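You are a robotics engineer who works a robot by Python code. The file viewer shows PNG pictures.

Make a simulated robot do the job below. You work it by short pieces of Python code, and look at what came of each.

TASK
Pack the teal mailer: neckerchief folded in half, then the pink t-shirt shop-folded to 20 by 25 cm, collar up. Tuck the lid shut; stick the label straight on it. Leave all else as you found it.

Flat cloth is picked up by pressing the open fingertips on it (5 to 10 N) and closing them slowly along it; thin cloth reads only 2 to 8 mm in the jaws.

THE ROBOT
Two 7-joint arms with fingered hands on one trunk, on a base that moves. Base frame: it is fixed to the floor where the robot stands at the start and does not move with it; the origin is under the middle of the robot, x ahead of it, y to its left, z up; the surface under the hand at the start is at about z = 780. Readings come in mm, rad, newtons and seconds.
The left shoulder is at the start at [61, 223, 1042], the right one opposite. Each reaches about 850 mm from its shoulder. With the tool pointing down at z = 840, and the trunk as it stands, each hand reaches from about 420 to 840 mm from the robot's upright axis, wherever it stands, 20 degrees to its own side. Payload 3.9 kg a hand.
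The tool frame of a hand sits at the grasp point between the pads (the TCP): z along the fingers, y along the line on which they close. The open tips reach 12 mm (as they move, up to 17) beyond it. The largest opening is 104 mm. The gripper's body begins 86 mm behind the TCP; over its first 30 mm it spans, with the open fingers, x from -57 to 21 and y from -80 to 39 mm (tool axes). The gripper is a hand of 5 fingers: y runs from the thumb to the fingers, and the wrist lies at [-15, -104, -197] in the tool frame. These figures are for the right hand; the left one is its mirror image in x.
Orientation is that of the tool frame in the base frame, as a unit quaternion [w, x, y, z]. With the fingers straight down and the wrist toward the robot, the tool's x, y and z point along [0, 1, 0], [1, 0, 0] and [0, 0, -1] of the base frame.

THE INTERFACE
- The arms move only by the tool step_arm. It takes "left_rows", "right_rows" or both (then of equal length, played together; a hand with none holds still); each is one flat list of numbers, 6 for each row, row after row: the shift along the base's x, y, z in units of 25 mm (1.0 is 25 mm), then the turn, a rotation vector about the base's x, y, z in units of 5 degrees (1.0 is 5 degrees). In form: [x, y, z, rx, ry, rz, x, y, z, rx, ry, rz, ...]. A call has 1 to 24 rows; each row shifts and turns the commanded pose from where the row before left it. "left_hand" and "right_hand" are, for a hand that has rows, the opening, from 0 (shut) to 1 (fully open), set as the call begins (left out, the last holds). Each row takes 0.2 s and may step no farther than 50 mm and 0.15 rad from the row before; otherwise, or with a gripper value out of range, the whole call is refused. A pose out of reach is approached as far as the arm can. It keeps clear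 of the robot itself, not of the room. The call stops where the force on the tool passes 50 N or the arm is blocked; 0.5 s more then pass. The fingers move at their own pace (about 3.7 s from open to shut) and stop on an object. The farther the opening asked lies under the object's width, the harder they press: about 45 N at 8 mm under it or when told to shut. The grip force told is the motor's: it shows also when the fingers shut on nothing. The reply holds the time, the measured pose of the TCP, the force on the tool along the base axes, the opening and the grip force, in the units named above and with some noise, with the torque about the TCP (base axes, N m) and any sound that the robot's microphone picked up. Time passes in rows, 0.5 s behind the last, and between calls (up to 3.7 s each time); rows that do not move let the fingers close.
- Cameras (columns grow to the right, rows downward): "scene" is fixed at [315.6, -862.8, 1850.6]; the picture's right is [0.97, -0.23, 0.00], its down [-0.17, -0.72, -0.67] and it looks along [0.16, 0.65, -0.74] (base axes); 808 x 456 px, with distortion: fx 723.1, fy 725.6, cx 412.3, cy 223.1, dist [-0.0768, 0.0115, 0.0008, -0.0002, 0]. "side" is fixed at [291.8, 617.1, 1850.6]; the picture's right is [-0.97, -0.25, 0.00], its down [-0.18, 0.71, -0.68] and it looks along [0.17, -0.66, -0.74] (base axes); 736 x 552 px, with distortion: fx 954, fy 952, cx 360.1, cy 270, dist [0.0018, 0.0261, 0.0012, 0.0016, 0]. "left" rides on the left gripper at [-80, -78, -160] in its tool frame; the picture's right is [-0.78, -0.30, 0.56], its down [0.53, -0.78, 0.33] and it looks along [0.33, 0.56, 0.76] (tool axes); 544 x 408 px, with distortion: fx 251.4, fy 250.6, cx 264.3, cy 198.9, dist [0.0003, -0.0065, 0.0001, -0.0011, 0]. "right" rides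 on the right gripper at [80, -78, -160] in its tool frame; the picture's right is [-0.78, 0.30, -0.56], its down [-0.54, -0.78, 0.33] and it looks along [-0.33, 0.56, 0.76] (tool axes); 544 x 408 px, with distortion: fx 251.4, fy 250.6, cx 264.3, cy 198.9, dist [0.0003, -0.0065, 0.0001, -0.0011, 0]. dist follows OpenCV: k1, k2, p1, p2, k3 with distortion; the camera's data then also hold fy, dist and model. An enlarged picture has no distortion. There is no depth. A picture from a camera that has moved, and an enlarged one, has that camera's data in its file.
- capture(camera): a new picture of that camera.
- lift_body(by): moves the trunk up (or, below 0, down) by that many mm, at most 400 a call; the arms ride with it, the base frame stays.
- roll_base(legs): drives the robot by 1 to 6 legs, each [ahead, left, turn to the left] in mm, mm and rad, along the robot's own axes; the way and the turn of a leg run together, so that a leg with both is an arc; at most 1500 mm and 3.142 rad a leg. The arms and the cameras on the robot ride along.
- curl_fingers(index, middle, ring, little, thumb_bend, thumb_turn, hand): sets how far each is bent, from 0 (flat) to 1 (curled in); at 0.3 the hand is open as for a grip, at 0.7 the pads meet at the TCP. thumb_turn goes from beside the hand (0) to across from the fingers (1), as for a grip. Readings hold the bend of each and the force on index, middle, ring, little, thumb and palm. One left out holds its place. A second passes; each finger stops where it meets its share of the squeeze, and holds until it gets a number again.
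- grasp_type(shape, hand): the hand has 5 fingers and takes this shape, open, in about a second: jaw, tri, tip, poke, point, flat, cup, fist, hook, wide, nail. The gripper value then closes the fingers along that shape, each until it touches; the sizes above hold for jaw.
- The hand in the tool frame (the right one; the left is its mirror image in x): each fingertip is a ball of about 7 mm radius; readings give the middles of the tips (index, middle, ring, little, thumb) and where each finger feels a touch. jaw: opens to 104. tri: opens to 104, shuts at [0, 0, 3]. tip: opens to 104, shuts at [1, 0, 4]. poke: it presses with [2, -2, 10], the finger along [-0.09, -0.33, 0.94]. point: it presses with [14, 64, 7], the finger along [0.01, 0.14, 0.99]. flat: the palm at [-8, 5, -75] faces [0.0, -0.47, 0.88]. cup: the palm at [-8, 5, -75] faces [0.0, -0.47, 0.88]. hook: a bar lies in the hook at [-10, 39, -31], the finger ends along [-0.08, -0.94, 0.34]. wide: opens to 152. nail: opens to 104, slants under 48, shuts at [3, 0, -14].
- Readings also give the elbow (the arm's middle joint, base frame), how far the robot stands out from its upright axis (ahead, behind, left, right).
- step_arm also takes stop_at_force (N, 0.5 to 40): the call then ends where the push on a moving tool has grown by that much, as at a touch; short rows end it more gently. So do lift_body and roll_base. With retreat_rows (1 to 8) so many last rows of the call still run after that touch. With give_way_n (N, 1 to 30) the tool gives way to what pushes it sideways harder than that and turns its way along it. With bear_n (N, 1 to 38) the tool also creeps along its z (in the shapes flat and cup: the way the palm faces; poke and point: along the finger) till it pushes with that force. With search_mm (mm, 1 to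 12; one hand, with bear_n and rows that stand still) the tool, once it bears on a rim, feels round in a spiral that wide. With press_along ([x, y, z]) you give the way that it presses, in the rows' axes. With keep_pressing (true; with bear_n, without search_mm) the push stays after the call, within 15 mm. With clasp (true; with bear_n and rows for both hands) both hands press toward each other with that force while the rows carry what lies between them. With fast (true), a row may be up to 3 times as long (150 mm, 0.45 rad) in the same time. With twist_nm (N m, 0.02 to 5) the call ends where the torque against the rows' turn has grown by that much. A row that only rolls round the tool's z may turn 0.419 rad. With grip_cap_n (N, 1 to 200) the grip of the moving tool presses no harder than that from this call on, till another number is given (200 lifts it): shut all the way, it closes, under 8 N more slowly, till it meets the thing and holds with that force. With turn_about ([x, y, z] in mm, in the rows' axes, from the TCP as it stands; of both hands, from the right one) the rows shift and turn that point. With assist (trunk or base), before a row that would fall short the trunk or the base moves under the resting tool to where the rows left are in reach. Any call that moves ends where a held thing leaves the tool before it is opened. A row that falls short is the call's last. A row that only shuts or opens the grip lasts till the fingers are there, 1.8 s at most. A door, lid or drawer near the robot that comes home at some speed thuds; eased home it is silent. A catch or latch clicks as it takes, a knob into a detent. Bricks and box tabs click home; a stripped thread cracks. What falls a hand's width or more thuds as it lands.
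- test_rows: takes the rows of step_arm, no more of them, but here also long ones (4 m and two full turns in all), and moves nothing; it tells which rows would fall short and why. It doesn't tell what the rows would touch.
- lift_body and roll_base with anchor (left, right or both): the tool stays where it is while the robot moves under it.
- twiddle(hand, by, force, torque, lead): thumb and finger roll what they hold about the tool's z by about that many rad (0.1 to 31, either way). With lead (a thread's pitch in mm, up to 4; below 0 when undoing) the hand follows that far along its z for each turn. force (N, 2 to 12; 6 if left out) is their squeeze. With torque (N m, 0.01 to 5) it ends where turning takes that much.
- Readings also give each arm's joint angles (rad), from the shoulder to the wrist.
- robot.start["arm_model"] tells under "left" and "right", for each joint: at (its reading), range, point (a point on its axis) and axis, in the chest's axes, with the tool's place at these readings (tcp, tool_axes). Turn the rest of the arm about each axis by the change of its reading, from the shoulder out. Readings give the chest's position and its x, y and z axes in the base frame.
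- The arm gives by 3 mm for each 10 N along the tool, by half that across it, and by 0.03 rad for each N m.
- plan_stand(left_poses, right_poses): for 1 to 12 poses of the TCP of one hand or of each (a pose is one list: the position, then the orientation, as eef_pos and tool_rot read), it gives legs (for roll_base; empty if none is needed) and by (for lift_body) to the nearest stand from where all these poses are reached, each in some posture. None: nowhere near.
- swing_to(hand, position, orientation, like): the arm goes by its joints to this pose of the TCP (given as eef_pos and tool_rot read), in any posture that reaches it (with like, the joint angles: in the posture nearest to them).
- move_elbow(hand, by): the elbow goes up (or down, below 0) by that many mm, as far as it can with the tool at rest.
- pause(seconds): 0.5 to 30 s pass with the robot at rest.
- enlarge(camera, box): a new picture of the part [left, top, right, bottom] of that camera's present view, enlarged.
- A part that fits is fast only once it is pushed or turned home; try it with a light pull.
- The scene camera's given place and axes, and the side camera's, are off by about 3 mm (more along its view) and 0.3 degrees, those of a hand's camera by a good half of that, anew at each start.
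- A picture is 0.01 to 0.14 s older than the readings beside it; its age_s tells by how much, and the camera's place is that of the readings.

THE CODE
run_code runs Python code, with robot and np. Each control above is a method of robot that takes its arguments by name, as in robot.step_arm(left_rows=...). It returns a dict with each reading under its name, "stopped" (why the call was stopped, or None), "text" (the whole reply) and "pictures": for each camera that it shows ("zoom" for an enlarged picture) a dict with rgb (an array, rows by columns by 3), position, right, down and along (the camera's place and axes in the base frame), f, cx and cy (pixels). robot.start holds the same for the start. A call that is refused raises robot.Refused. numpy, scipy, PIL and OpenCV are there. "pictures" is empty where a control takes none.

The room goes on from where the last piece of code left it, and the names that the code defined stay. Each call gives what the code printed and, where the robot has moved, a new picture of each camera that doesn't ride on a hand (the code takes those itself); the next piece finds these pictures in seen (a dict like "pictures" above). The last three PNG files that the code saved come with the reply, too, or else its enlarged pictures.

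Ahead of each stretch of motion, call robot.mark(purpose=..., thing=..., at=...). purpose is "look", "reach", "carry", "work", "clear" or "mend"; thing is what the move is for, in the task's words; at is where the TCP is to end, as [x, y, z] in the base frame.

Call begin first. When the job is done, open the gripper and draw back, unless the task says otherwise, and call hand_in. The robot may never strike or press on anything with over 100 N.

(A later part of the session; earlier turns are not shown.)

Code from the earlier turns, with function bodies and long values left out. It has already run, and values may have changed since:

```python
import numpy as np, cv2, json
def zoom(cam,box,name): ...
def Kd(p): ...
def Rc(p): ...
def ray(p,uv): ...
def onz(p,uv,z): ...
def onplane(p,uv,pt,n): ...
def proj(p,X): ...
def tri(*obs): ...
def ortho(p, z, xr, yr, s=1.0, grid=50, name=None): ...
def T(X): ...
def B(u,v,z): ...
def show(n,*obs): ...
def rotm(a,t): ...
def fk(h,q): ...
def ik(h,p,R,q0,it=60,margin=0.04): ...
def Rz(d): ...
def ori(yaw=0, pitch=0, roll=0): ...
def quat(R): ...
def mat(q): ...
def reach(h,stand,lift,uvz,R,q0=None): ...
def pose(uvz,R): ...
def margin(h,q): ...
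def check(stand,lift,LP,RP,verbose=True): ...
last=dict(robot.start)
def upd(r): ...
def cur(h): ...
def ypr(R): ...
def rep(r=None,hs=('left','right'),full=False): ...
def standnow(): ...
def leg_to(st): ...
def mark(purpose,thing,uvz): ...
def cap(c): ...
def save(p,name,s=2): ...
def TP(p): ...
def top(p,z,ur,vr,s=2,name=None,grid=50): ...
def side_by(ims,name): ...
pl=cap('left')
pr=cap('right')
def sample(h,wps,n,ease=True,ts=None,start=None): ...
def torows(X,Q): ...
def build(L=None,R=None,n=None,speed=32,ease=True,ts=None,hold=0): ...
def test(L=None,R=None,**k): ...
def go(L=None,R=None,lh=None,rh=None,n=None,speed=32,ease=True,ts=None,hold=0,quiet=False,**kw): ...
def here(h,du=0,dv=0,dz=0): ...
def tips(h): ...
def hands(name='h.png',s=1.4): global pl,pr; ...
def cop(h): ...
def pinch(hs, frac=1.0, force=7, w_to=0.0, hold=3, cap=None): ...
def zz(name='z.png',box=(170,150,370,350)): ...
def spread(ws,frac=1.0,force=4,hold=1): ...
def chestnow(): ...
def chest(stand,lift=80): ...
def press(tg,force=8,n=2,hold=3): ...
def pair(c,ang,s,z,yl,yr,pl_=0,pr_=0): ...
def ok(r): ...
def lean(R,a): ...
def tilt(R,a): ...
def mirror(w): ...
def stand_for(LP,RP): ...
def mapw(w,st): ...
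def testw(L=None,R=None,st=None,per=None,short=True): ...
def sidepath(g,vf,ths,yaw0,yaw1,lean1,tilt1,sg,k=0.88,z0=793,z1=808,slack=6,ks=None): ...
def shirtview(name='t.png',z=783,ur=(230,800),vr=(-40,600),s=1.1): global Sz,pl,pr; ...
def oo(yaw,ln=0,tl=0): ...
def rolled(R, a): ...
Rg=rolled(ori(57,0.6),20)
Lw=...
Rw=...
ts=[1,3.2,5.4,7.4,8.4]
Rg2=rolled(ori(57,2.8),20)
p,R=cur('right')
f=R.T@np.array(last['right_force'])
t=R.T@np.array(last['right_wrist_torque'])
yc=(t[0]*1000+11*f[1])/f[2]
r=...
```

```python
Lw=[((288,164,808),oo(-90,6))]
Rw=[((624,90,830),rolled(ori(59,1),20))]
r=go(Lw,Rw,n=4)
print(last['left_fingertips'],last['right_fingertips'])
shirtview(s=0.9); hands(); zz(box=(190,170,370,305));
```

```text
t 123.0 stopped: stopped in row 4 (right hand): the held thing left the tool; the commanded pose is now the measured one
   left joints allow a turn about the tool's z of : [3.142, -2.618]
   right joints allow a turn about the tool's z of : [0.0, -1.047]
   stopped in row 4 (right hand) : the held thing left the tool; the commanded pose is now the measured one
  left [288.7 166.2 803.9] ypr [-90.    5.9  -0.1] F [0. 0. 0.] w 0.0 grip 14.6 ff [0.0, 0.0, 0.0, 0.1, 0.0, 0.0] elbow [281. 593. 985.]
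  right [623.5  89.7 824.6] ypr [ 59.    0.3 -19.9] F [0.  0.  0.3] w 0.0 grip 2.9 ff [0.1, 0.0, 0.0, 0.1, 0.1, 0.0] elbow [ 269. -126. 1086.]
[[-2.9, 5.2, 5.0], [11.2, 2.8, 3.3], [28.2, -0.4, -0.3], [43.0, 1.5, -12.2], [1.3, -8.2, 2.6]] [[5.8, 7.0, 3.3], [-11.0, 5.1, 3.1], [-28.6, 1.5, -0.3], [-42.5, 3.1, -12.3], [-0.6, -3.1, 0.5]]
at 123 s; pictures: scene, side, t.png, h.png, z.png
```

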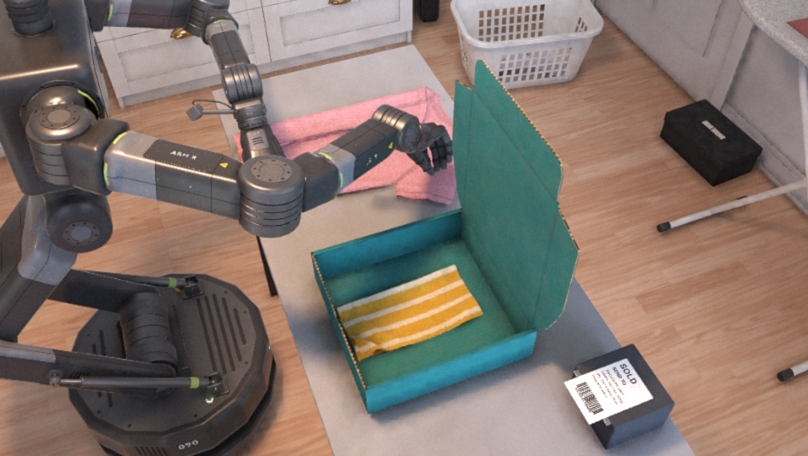

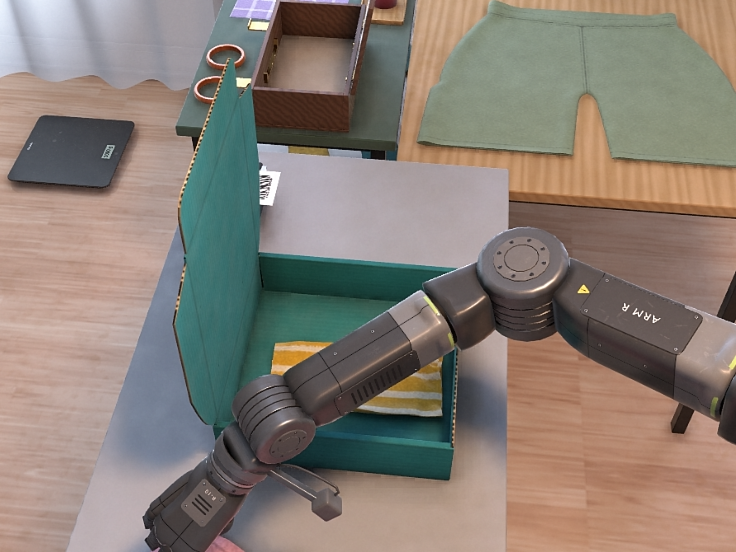

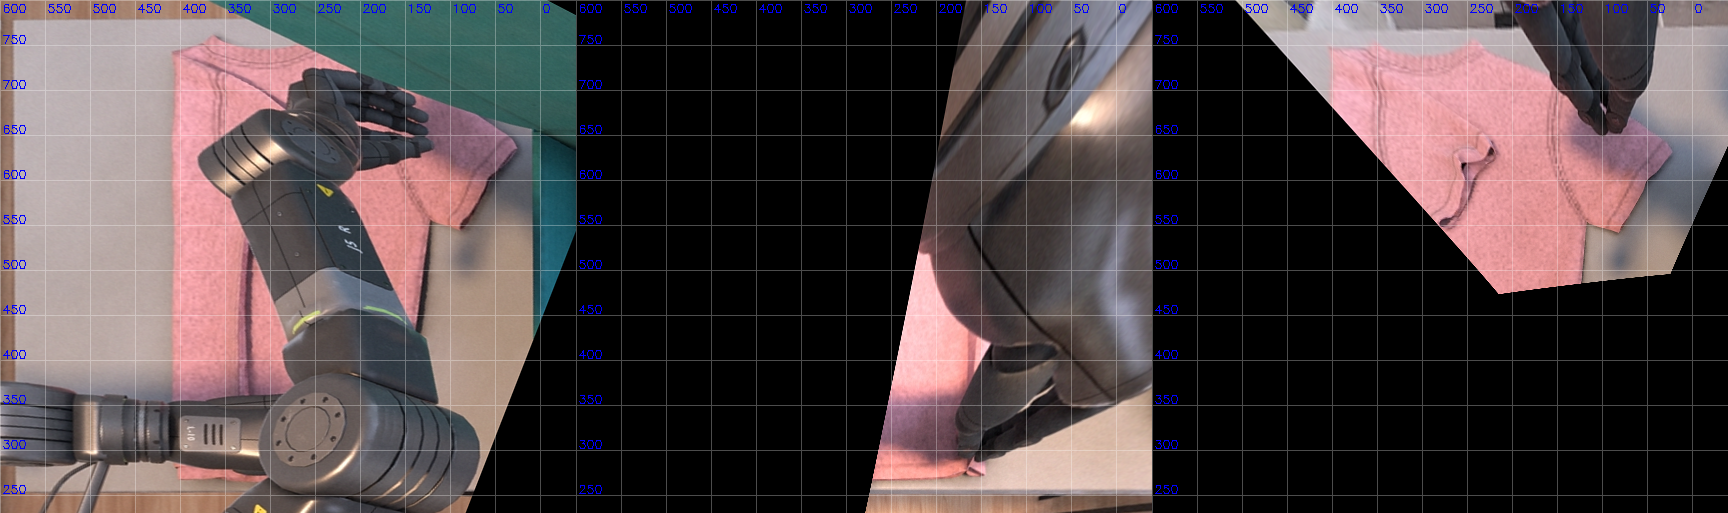

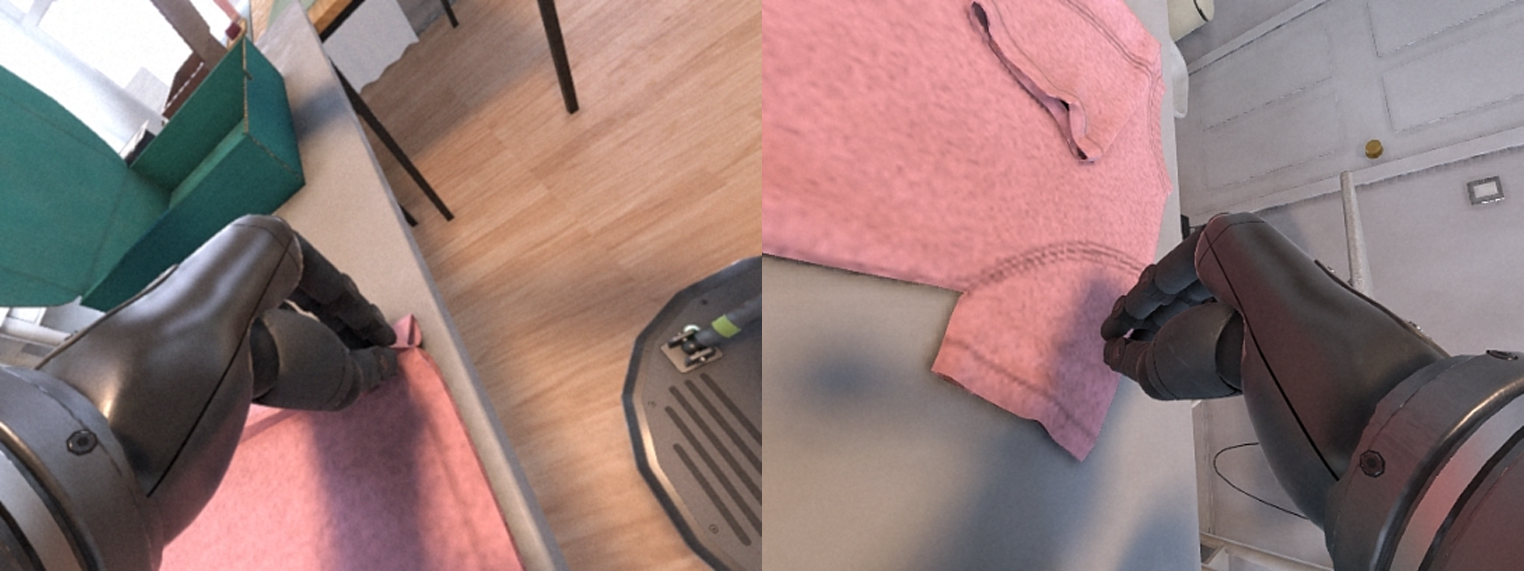

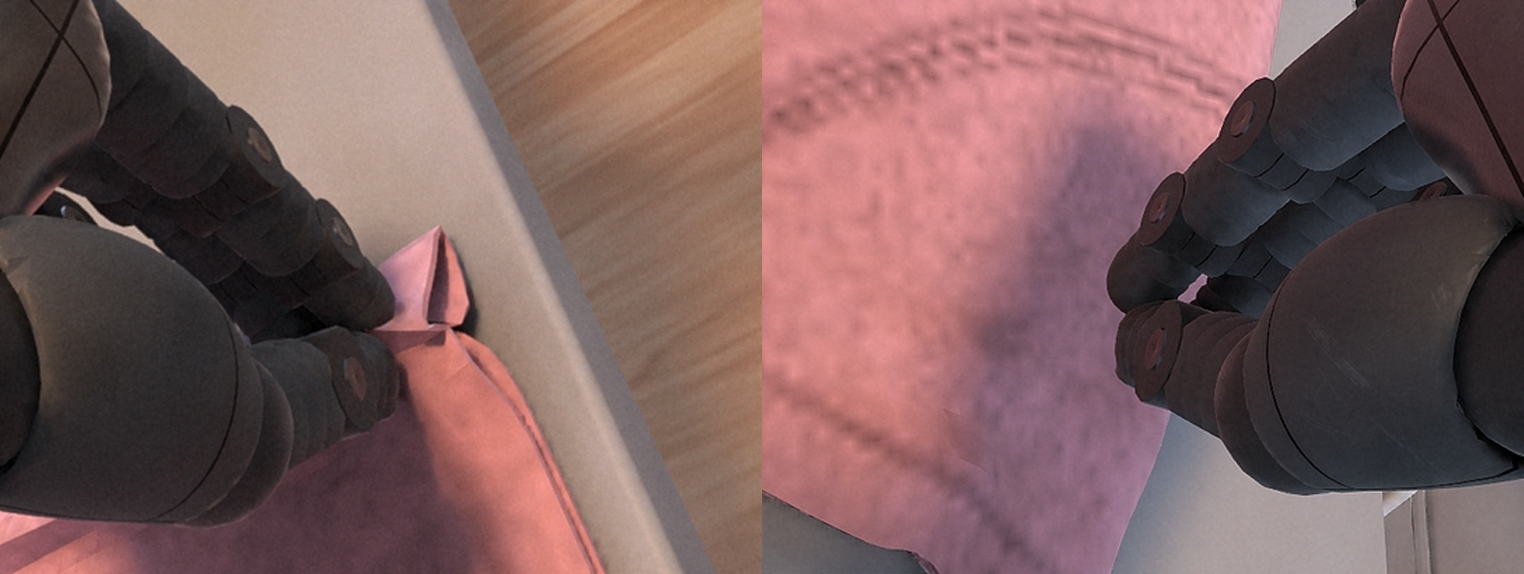

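```python
mark('mend','pink t-shirt',(608,82,793))
Rg=rolled(ori(45,0),3)
for n_,x in (('wrist',[-15,-104,-197]),('heel',[-58,-40,-116]),('flange',[-15,-70,-150])): print(n_,T(B(608.5,82,794)+Rg@np.array(x)))
Rw=[((613,85,818),rolled(ori(50,0),10)),((608.5,82,797),Rg)]
if ok(test(R=Rw)):
    r=go(R=Rw,rh=0.37,n=8,quiet=True)
    r=upd(robot.step_arm(right_rows=[0]*6*3,bear_n=8)); rep(r,['right']); cop('right'); print(tips('right'))
hands()
```

```text
wrist [538.3   5.2 991.5]
heel [616.9  17.1 912.9]
flange [564.   27.5 944.6]
rows 4 | every row is in reach
right fingertips at the last pose, as now bent (base frame): [[591.0, 172.0, 792.0], [603.0, 161.0, 794.0], [616.0, 150.0, 798.0], [627.0, 143.0, 811.0], [589.0, 161.0, 794.0]]
t 126.3 stopped: None
   left_mean force : [0.08, -0.07, -0.02]
   right_mean force : [-0.86, -0.28, 4.3]
   right joints allow a turn about the tool's z of : [0.175, -0.698]
  right [609.4  82.4 792.6] ypr [45.2  0.2 -3.2] F [-0.8 -1.   7. ] w 40.0 grip 0.0 ff [0.0, 0.0, 0.0, 0.0, 0.0, 0.0] elbow [ 270. -118. 1065.]
right tool F [-0.5 -1.3 -7. ] tool T [-0.014 -0.002  0.001] centre of pressure x,y [0.5 4. ]
[[622.8 104.3 788.5]
 [635.4  92.5 788.1]
 [647.8  81.2 794. ]
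 [659.9  72.9 807.6]
 [590.1  62.5 789.2]]
at 126 s; pictures: scene, side, h.png
```

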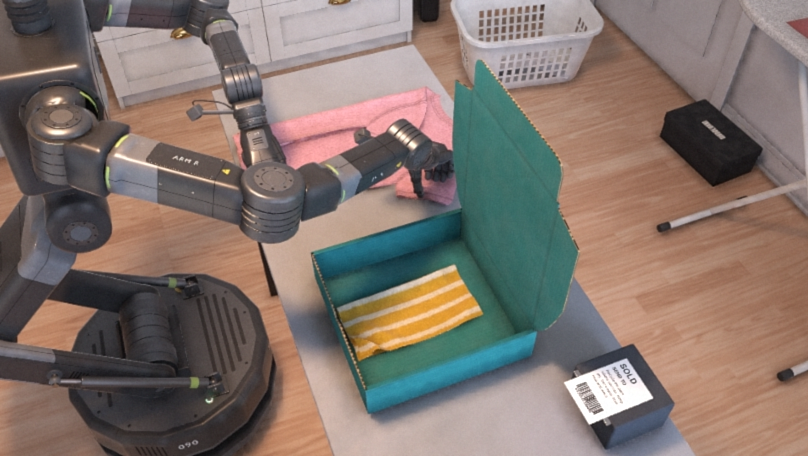

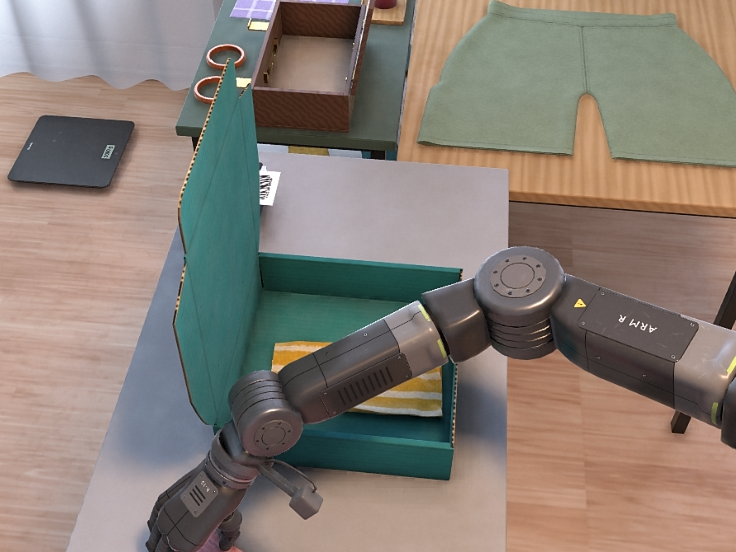

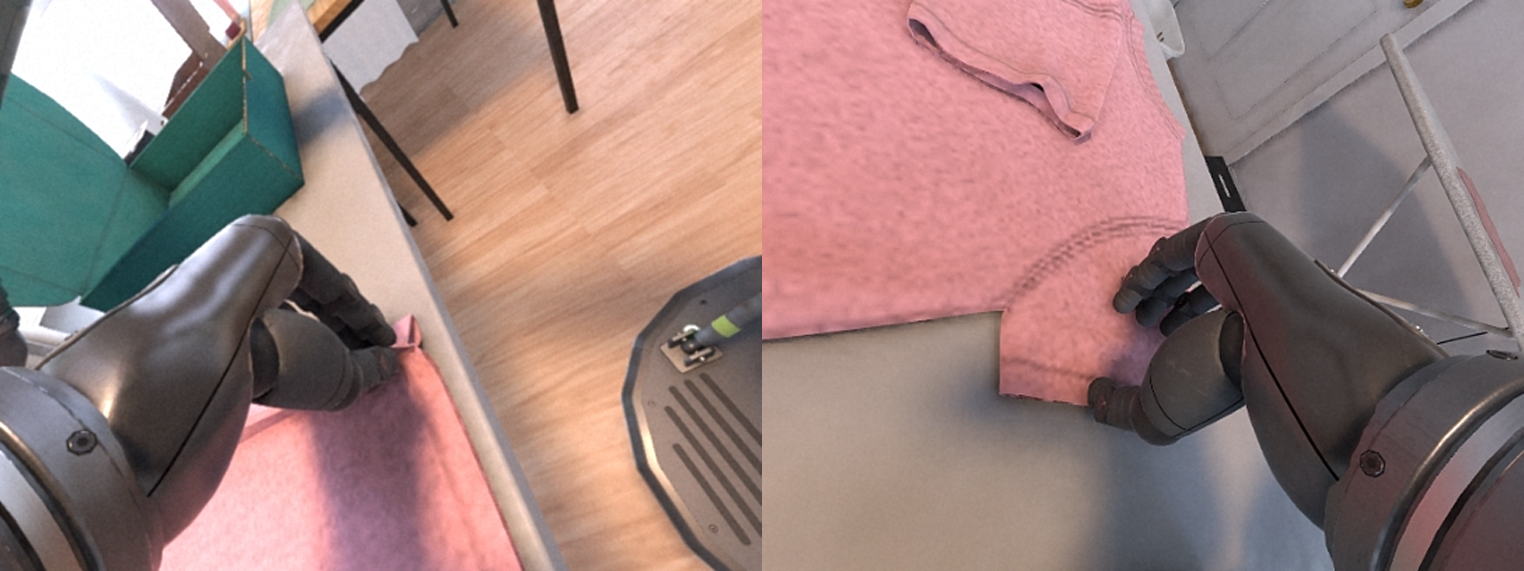

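```python
r=pinch(['right'],frac=0.9,force=8,cap=15); print(last['right_fingertips'])
shirtview(s=0.9); hands(); zz(box=(190,170,370,305));
```

```text
t 128.9 stopped: None
   left_mean force : [0.3, -0.14, -0.02]
   right_mean force : [-1.57, -0.51, 8.57]
   right joints allow a turn about the tool's z of : [0.175, -0.524]
  right [621.8  94.6 793.1] ypr [45.1  0.1 -3.2] F [-1.5  0.   6.5] w 0.0 grip 15.0 ff [0.0, 0.0, 0.0, 0.0, 0.0, 0.0] elbow [ 280. -101. 1062.]
[[2.3, 3.5, 3.6], [-11.6, 2.7, 4.3], [-27.5, -0.9, 0.1], [-42.6, 2.5, -11.9], [-2.5, -9.8, 3.6]]
at 129 s; pictures: scene, side, t.png, h.png, z.png
```

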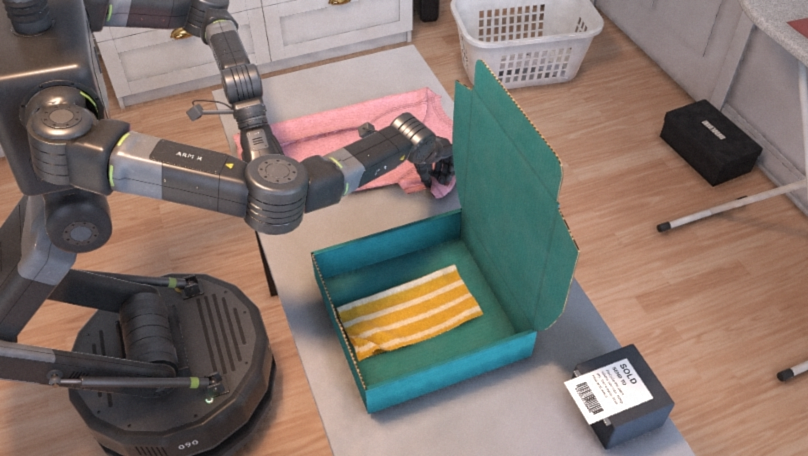

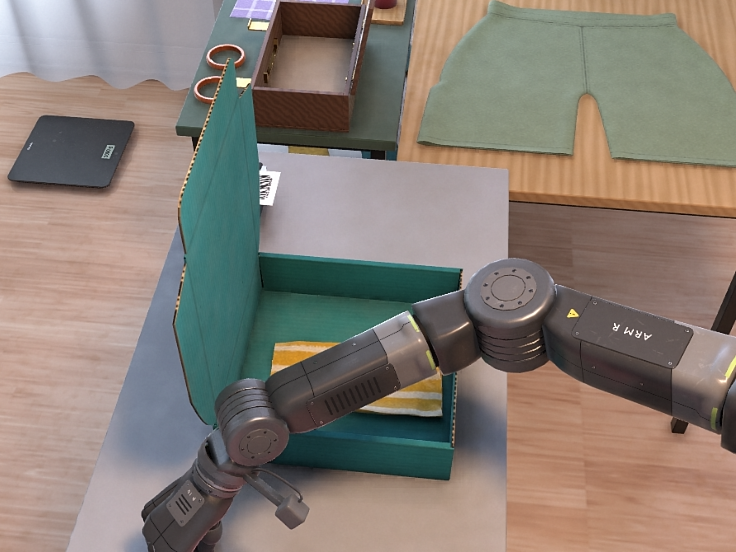

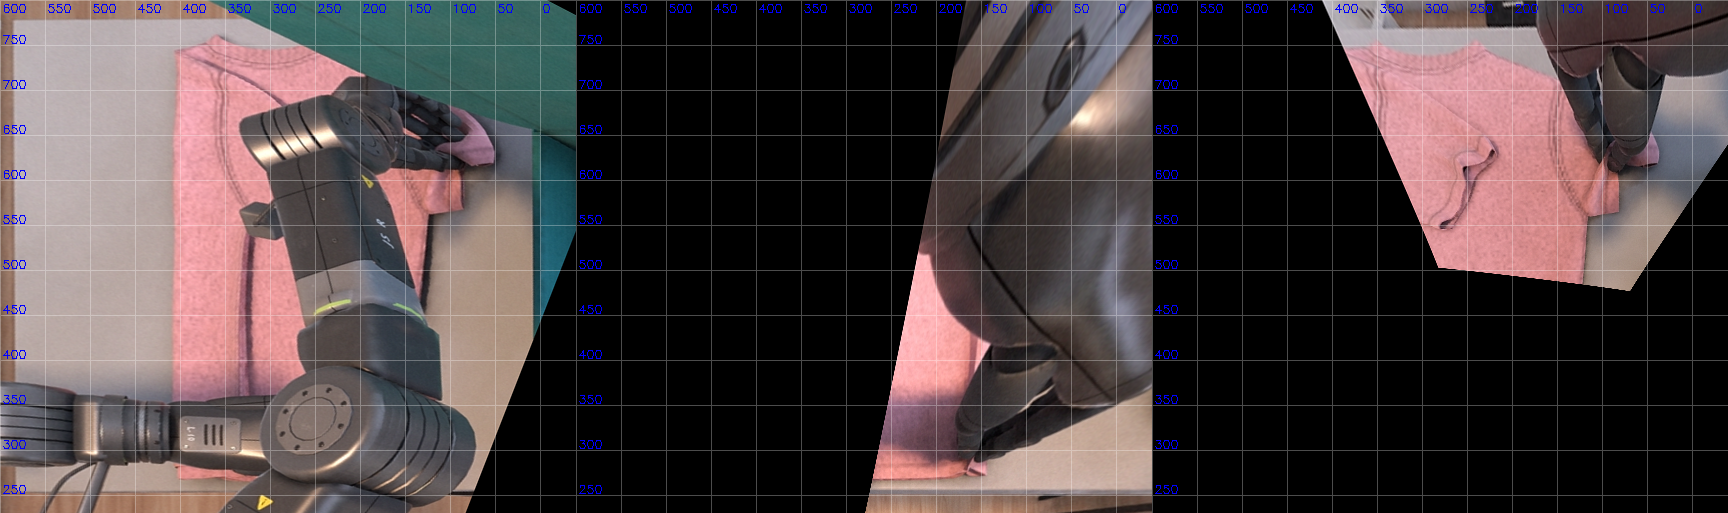

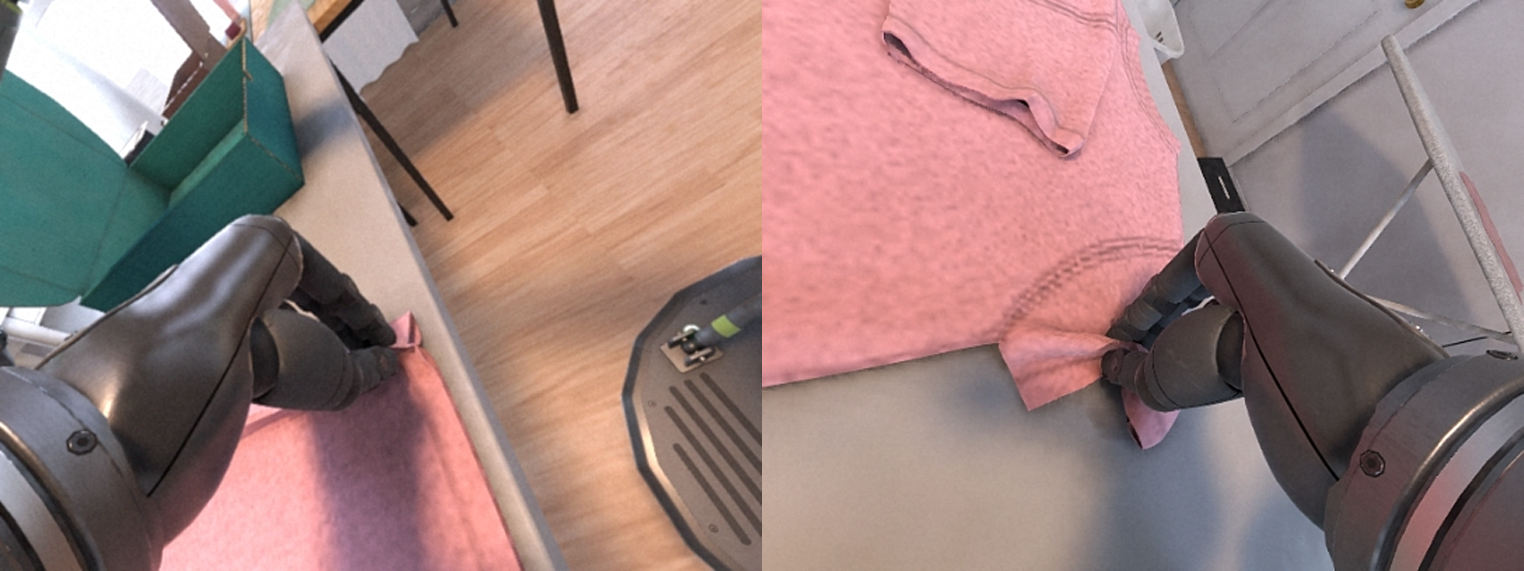

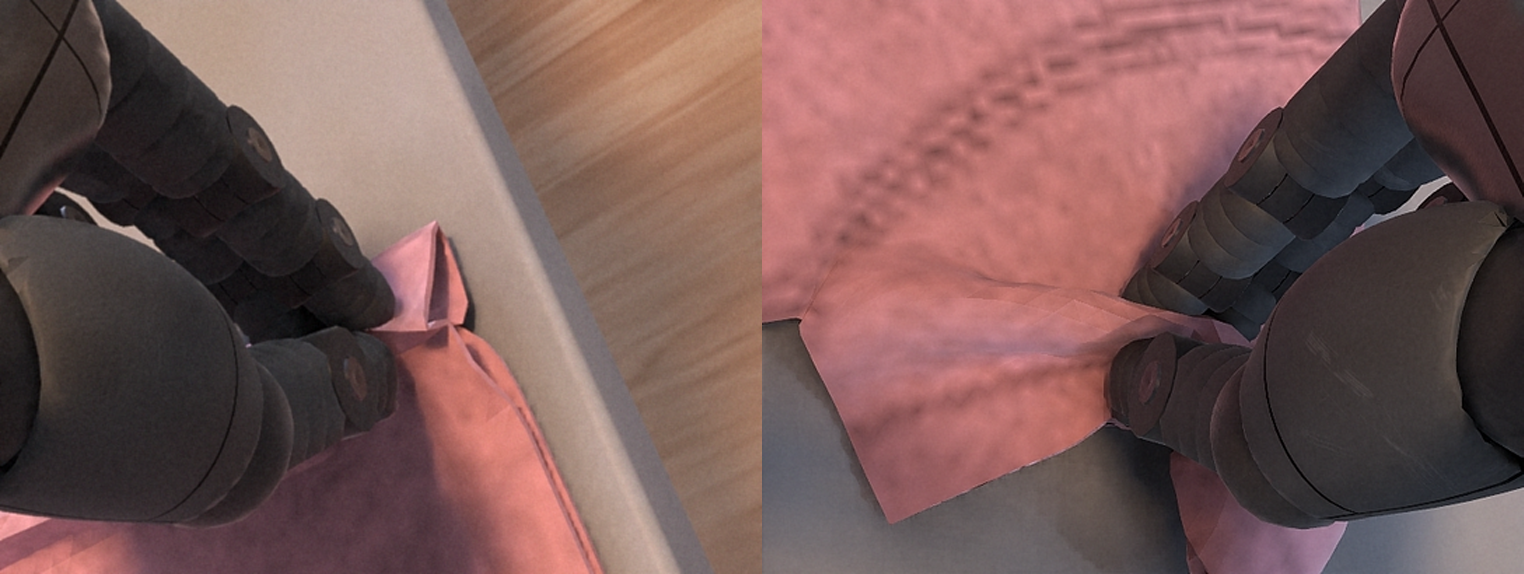

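```python
mark('work','pink t-shirt',(622,299,816))
Rw=[((621,112,858),oo(52,4,6)),((621,156,891),oo(61,9,11)),((621,205,899),oo(69,14,15)),((622,254,881),oo(77,19,19)),((622,288,845),oo(82,23,22)),((622,299,816),oo(85,25,24))]
Lw=[((288.5,172,814),oo(-90,10)),((288.5,185,824),oo(-90,17)),((288,202,828),oo(-90,24)),((288,219,823),oo(-90,32)),((288,230,814),oo(-90,40)),((288,235,806),oo(-90,45))]
ts=[35,65,95,125,155,180]
if ok(test(Lw,Rw,ts=ts)): r=go(Lw,Rw,ts=ts,n=18)
print(last['left_fingertips'],last['right_fingertips'])
shirtview(s=0.9); hands()
```

```text
rows 11 | every row is in reach
left fingertips at the last pose, as now bent (base frame): [[252.0, 264.0, 806.0], [266.0, 268.0, 805.0], [282.0, 276.0, 806.0], [296.0, 285.0, 816.0], [256.0, 276.0, 798.0]]
right fingertips at the last pose, as now bent (base frame): [[575.0, 382.0, 805.0], [587.0, 382.0, 811.0], [600.0, 380.0, 824.0], [609.0, 388.0, 839.0], [577.0, 369.0, 812.0]]
t 133.9 stopped: None
   left joints allow a turn about the tool's z of : [4.712, -1.396]
   right joints allow a turn about the tool's z of : [1.92, -0.349]
  left [288.3 235.3 805.8] ypr [-89.8  45.1  -0.2] F [-0.1 -0.8 -0.6] w 0.0 grip 15.0 ff [0.0, 0.1, 0.0, 0.0, 0.0, 0.0] elbow [135. 700. 902.]
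  right [621.1 298.7 811.2] ypr [ 85.1 -23.3 -25.7] F [-0.5 -0.4 -0.3] w 0.0 grip 15.6 ff [0.0, 0.0, 0.1, 0.0, 0.1, 0.0] elbow [ 325.   79. 1088.]
[[-2.9, 5.2, 5.0], [11.9, 4.8, 3.9], [27.5, -1.0, -0.2], [43.0, 1.5, -12.2], [1.5, -6.9, 2.5]] [[2.3, 3.5, 3.6], [-11.6, 2.7, 4.3], [-27.5, -0.9, 0.1], [-42.6, 2.5, -11.9], [0.5, -9.3, 4.4]]
at 135 s; pictures: scene, side, a1.png, t.png, h.png
```

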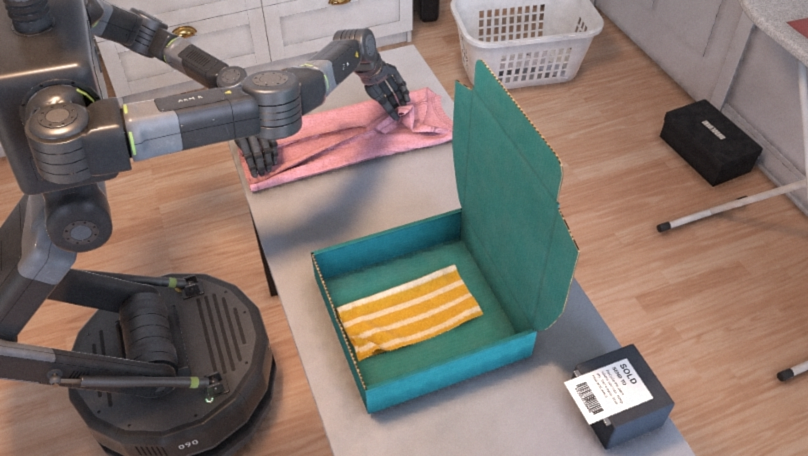

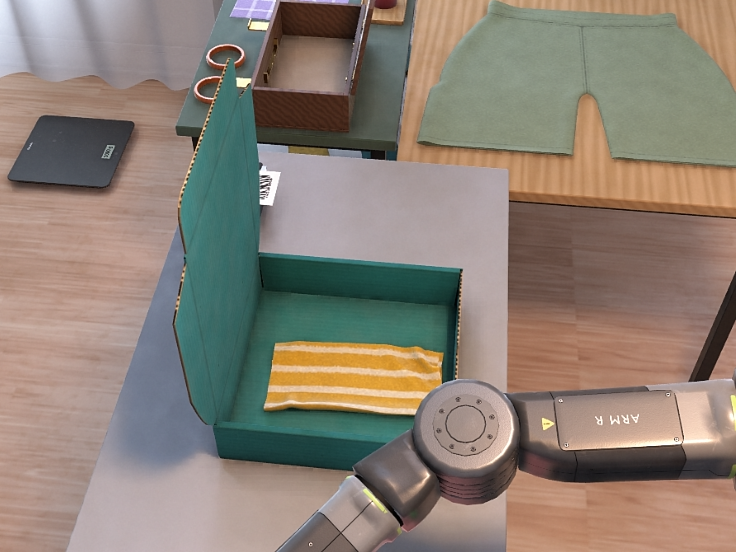

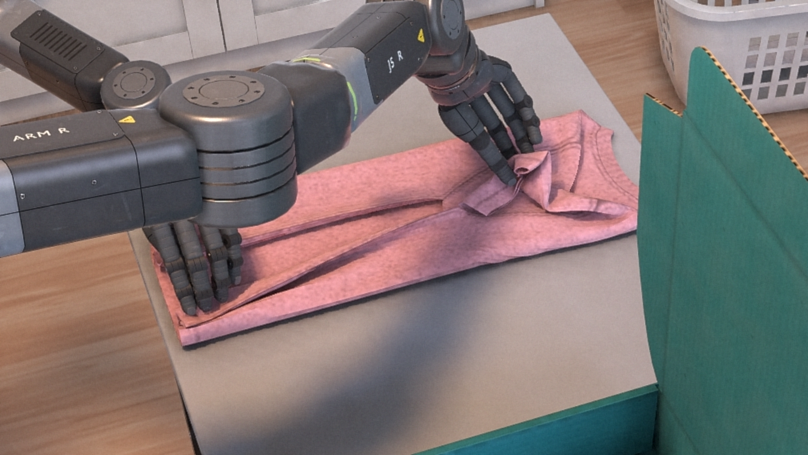

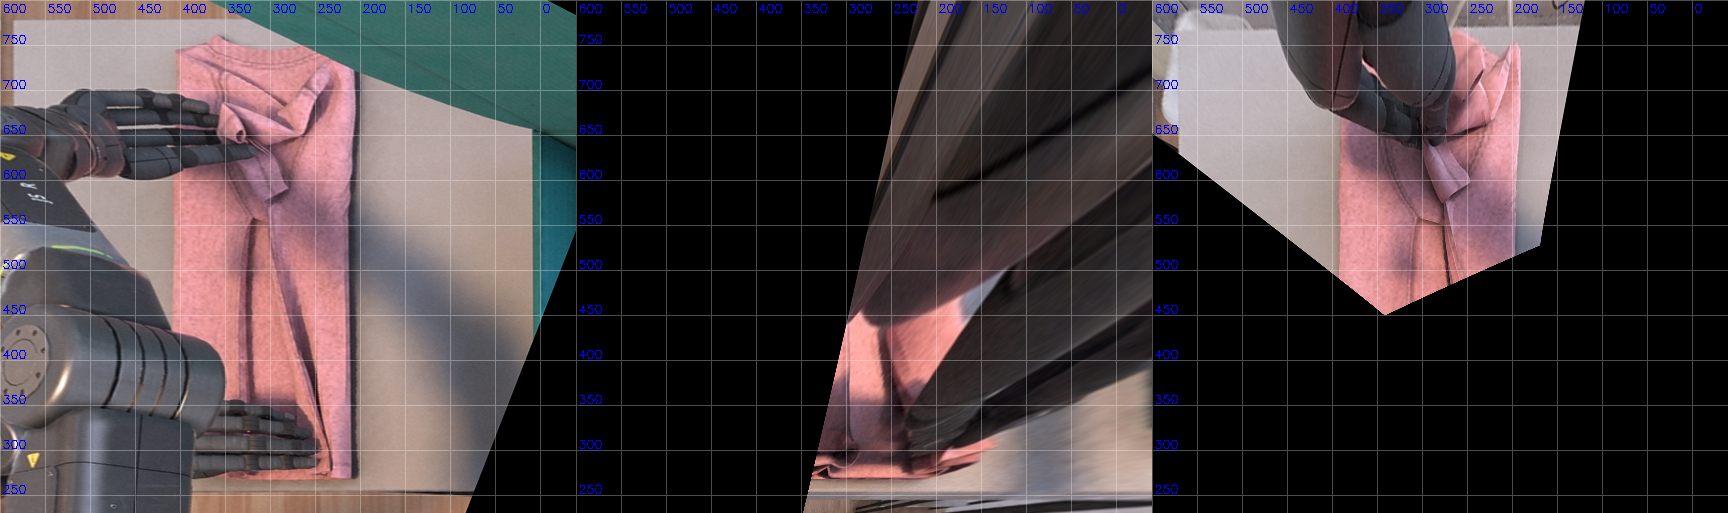

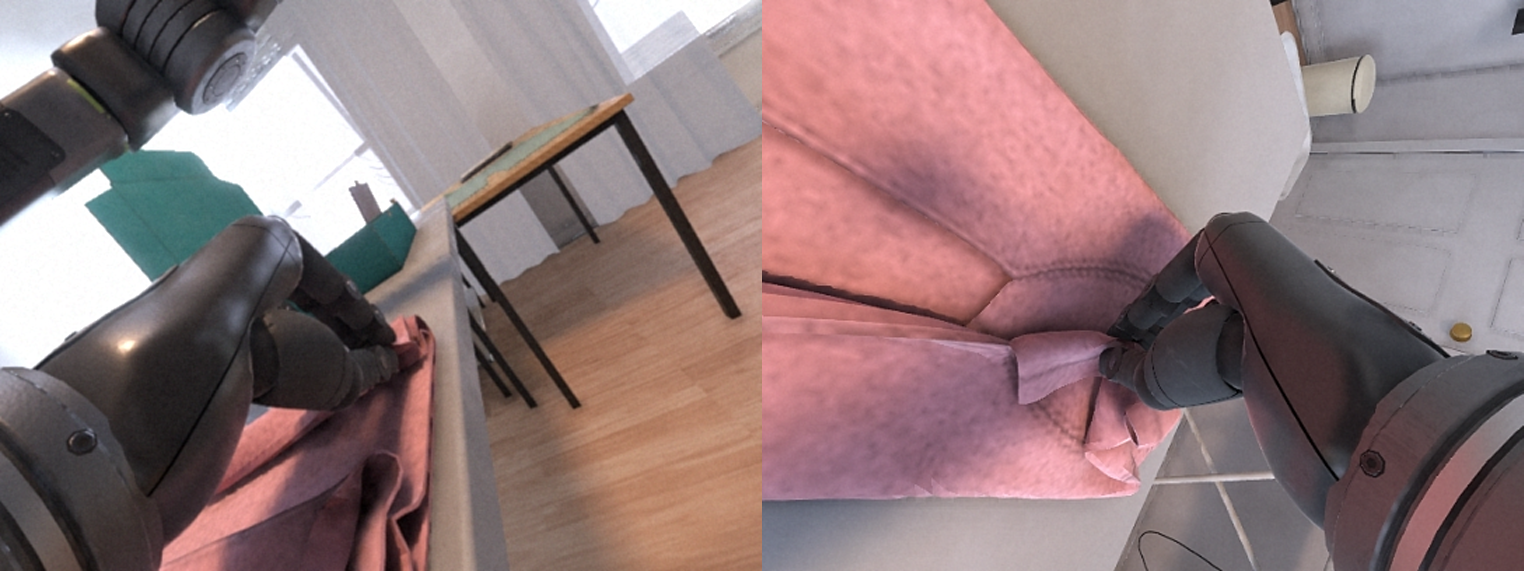

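```python
mark('clear','pink t-shirt',(622,299,816))
r=go([((288,231,811),oo(-90,33))],[((622,297,816),oo(85,14,21))],lh=0.33,rh=0.33,n=6,ease=False)
print(tips('left'),tips('right'))
shirtview(s=1.5,ur=(240,790),vr=(150,450)); hands()
```

```text
t 137.1 stopped: None
   left joints allow a turn about the tool's z of : [4.712, 0.0]
   right joints allow a turn about the tool's z of : [2.269, -0.349]
  left [287.4 230.3 810.9] ypr [-90.1  32.8   0.1] F [ 0.  -0.4 -0.5] w 32.8 grip 0.0 ff [0.0, 0.0, 0.0, 0.0, 0.0, 0.0] elbow [197. 706. 961.]
  right [622.2 296.6 816.5] ypr [ 84.6 -11.7 -22.3] F [-0.  -0.1 -0.1] w 35.6 grip 0.1 ff [0.0, 0.1, 0.1, 0.0, 0.1, 0.1] elbow [ 324.   42. 1079.]
[[281.7 208.9 820.9]
 [299.  207.7 819.7]
 [316.1 208.6 823.7]
 [330.6 215.3 836.7]
 [287.4 250.2 795.4]] [[622.7 319.1 806.5]
 [637.6 318.2 812.1]
 [652.3 318.6 822.5]
 [660.3 321.9 838.2]
 [619.3 271.2 819. ]]
at 138 s; pictures: scene, side, a1.png, t.png, h.png
```

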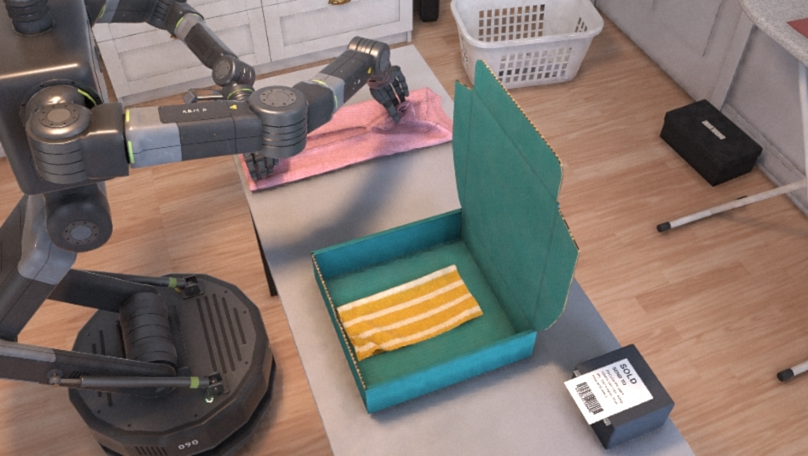

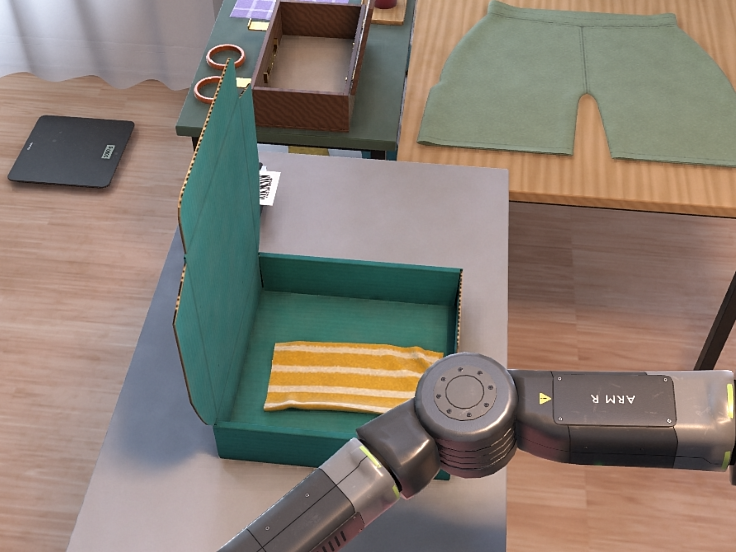

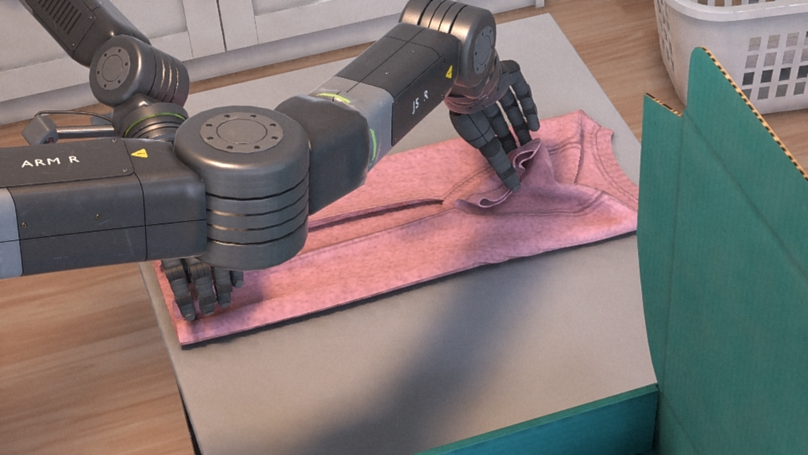

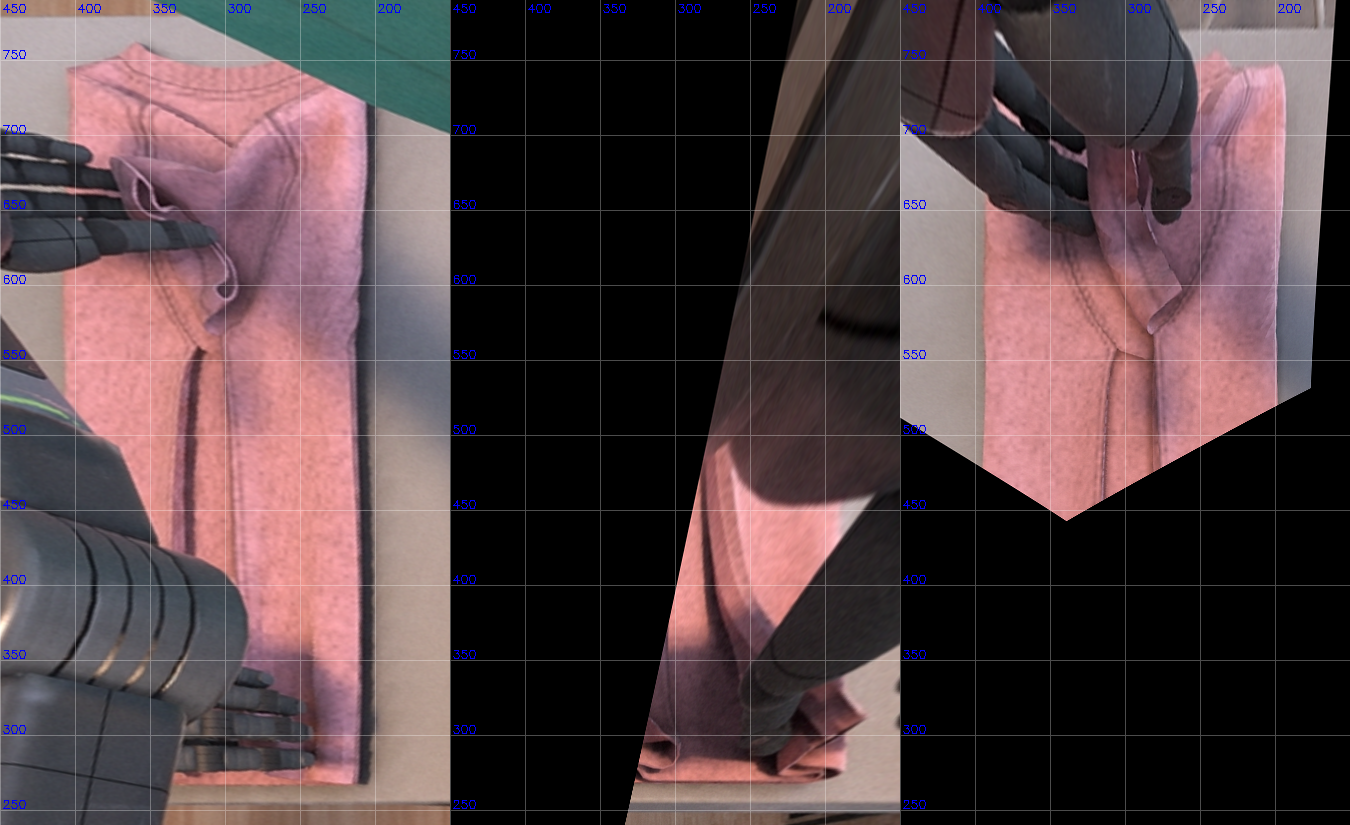

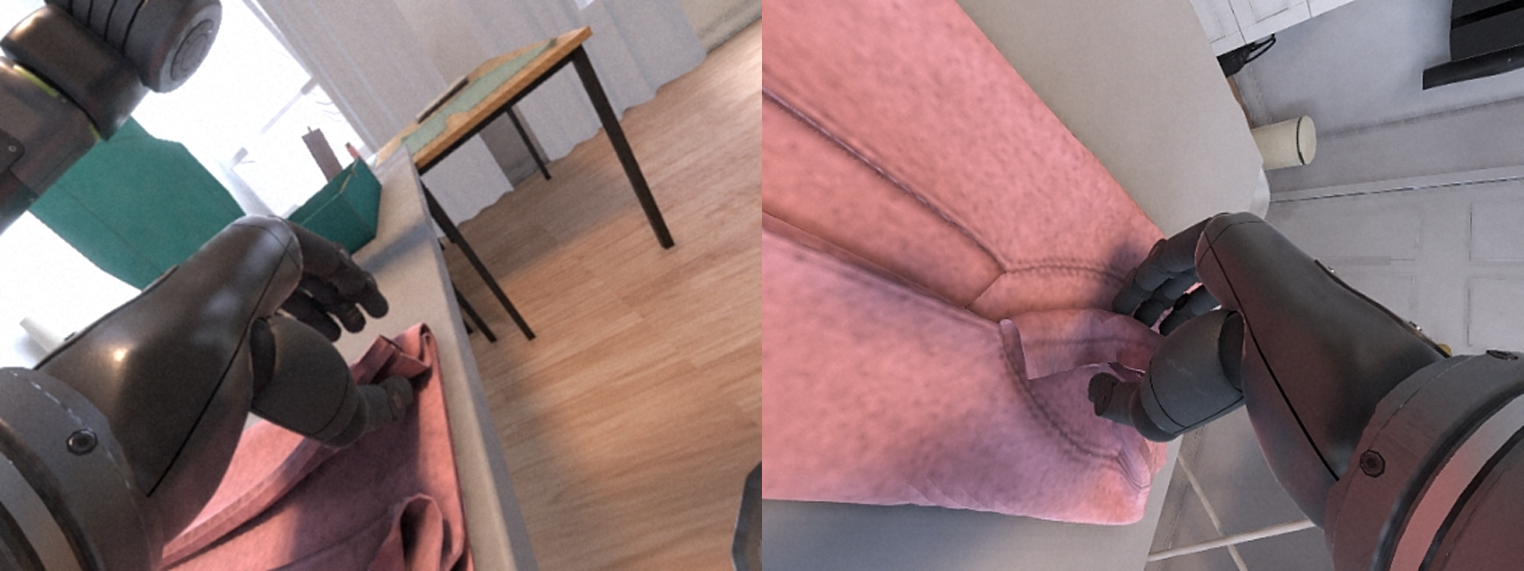

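```python
mark('work','pink t-shirt',(620,382,814))
Rw=[((624,297,814),oo(82,-4,17)),((626,325,813),oo(80,-6,17)),((620,380,813),oo(78,-7,19))]
Lw=[((288,226,811),oo(-90,3)),((289,252,809),oo(-90,-8)),((289,305,813),oo(-90,-18))]
if ok(test(Lw,Rw,ts=[1.3,2,3.3])): r=go(Lw,Rw,ts=[1.3,2,3.3],n=15)
print(tips('left'),tips('right'))
shirtview(s=1.5,ur=(240,790),vr=(150,450)); hands()
```

```text
rows 13 | every row is in reach
left fingertips at the last pose, as now bent (base frame): [[242.0, 320.0, 802.0], [260.0, 322.0, 802.0], [276.0, 322.0, 804.0], [292.0, 318.0, 817.0], [242.0, 366.0, 818.0]]
right fingertips at the last pose, as now bent (base frame): [[559.0, 485.0, 811.0], [575.0, 484.0, 816.0], [590.0, 483.0, 825.0], [600.0, 482.0, 841.0], [563.0, 436.0, 805.0]]
t 141.1 stopped: None
   left joints allow a turn about the tool's z of : [1.745, -2.618]
   right joints allow a turn about the tool's z of : [0.175, -0.175]
  left [289.4 305.2 812.4] ypr [-90.  -17.9  -0.2] F [0.2 0.2 0.5] w 32.8 grip 0.0 ff [0.0, 0.0, 0.0, 0.0, 0.1, 0.0] elbow [ 290.  644. 1070.]
  right [619.4 380.3 812.9] ypr [ 77.7  10.8 -16.7] F [-0.3 -0.3  0.3] w 35.6 grip 0.0 ff [0.0, 0.1, 0.0, 0.0, 0.0, 0.1] elbow [ 314.   70. 1035.]
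[[283.7 284.  802.2]
 [301.  284.2 800.4]
 [318.2 281.7 803.6]
 [332.7 275.9 817. ]
 [289.3 329.8 817.9]] [[619.4 404.8 811.9]
 [634.5 402.2 816.2]
 [649.7 399.  825.6]
 [658.2 396.4 841.1]
 [616.8 355.7 805.9]]
at 141 s; pictures: scene, side, a1.png, t.png, h.png
```

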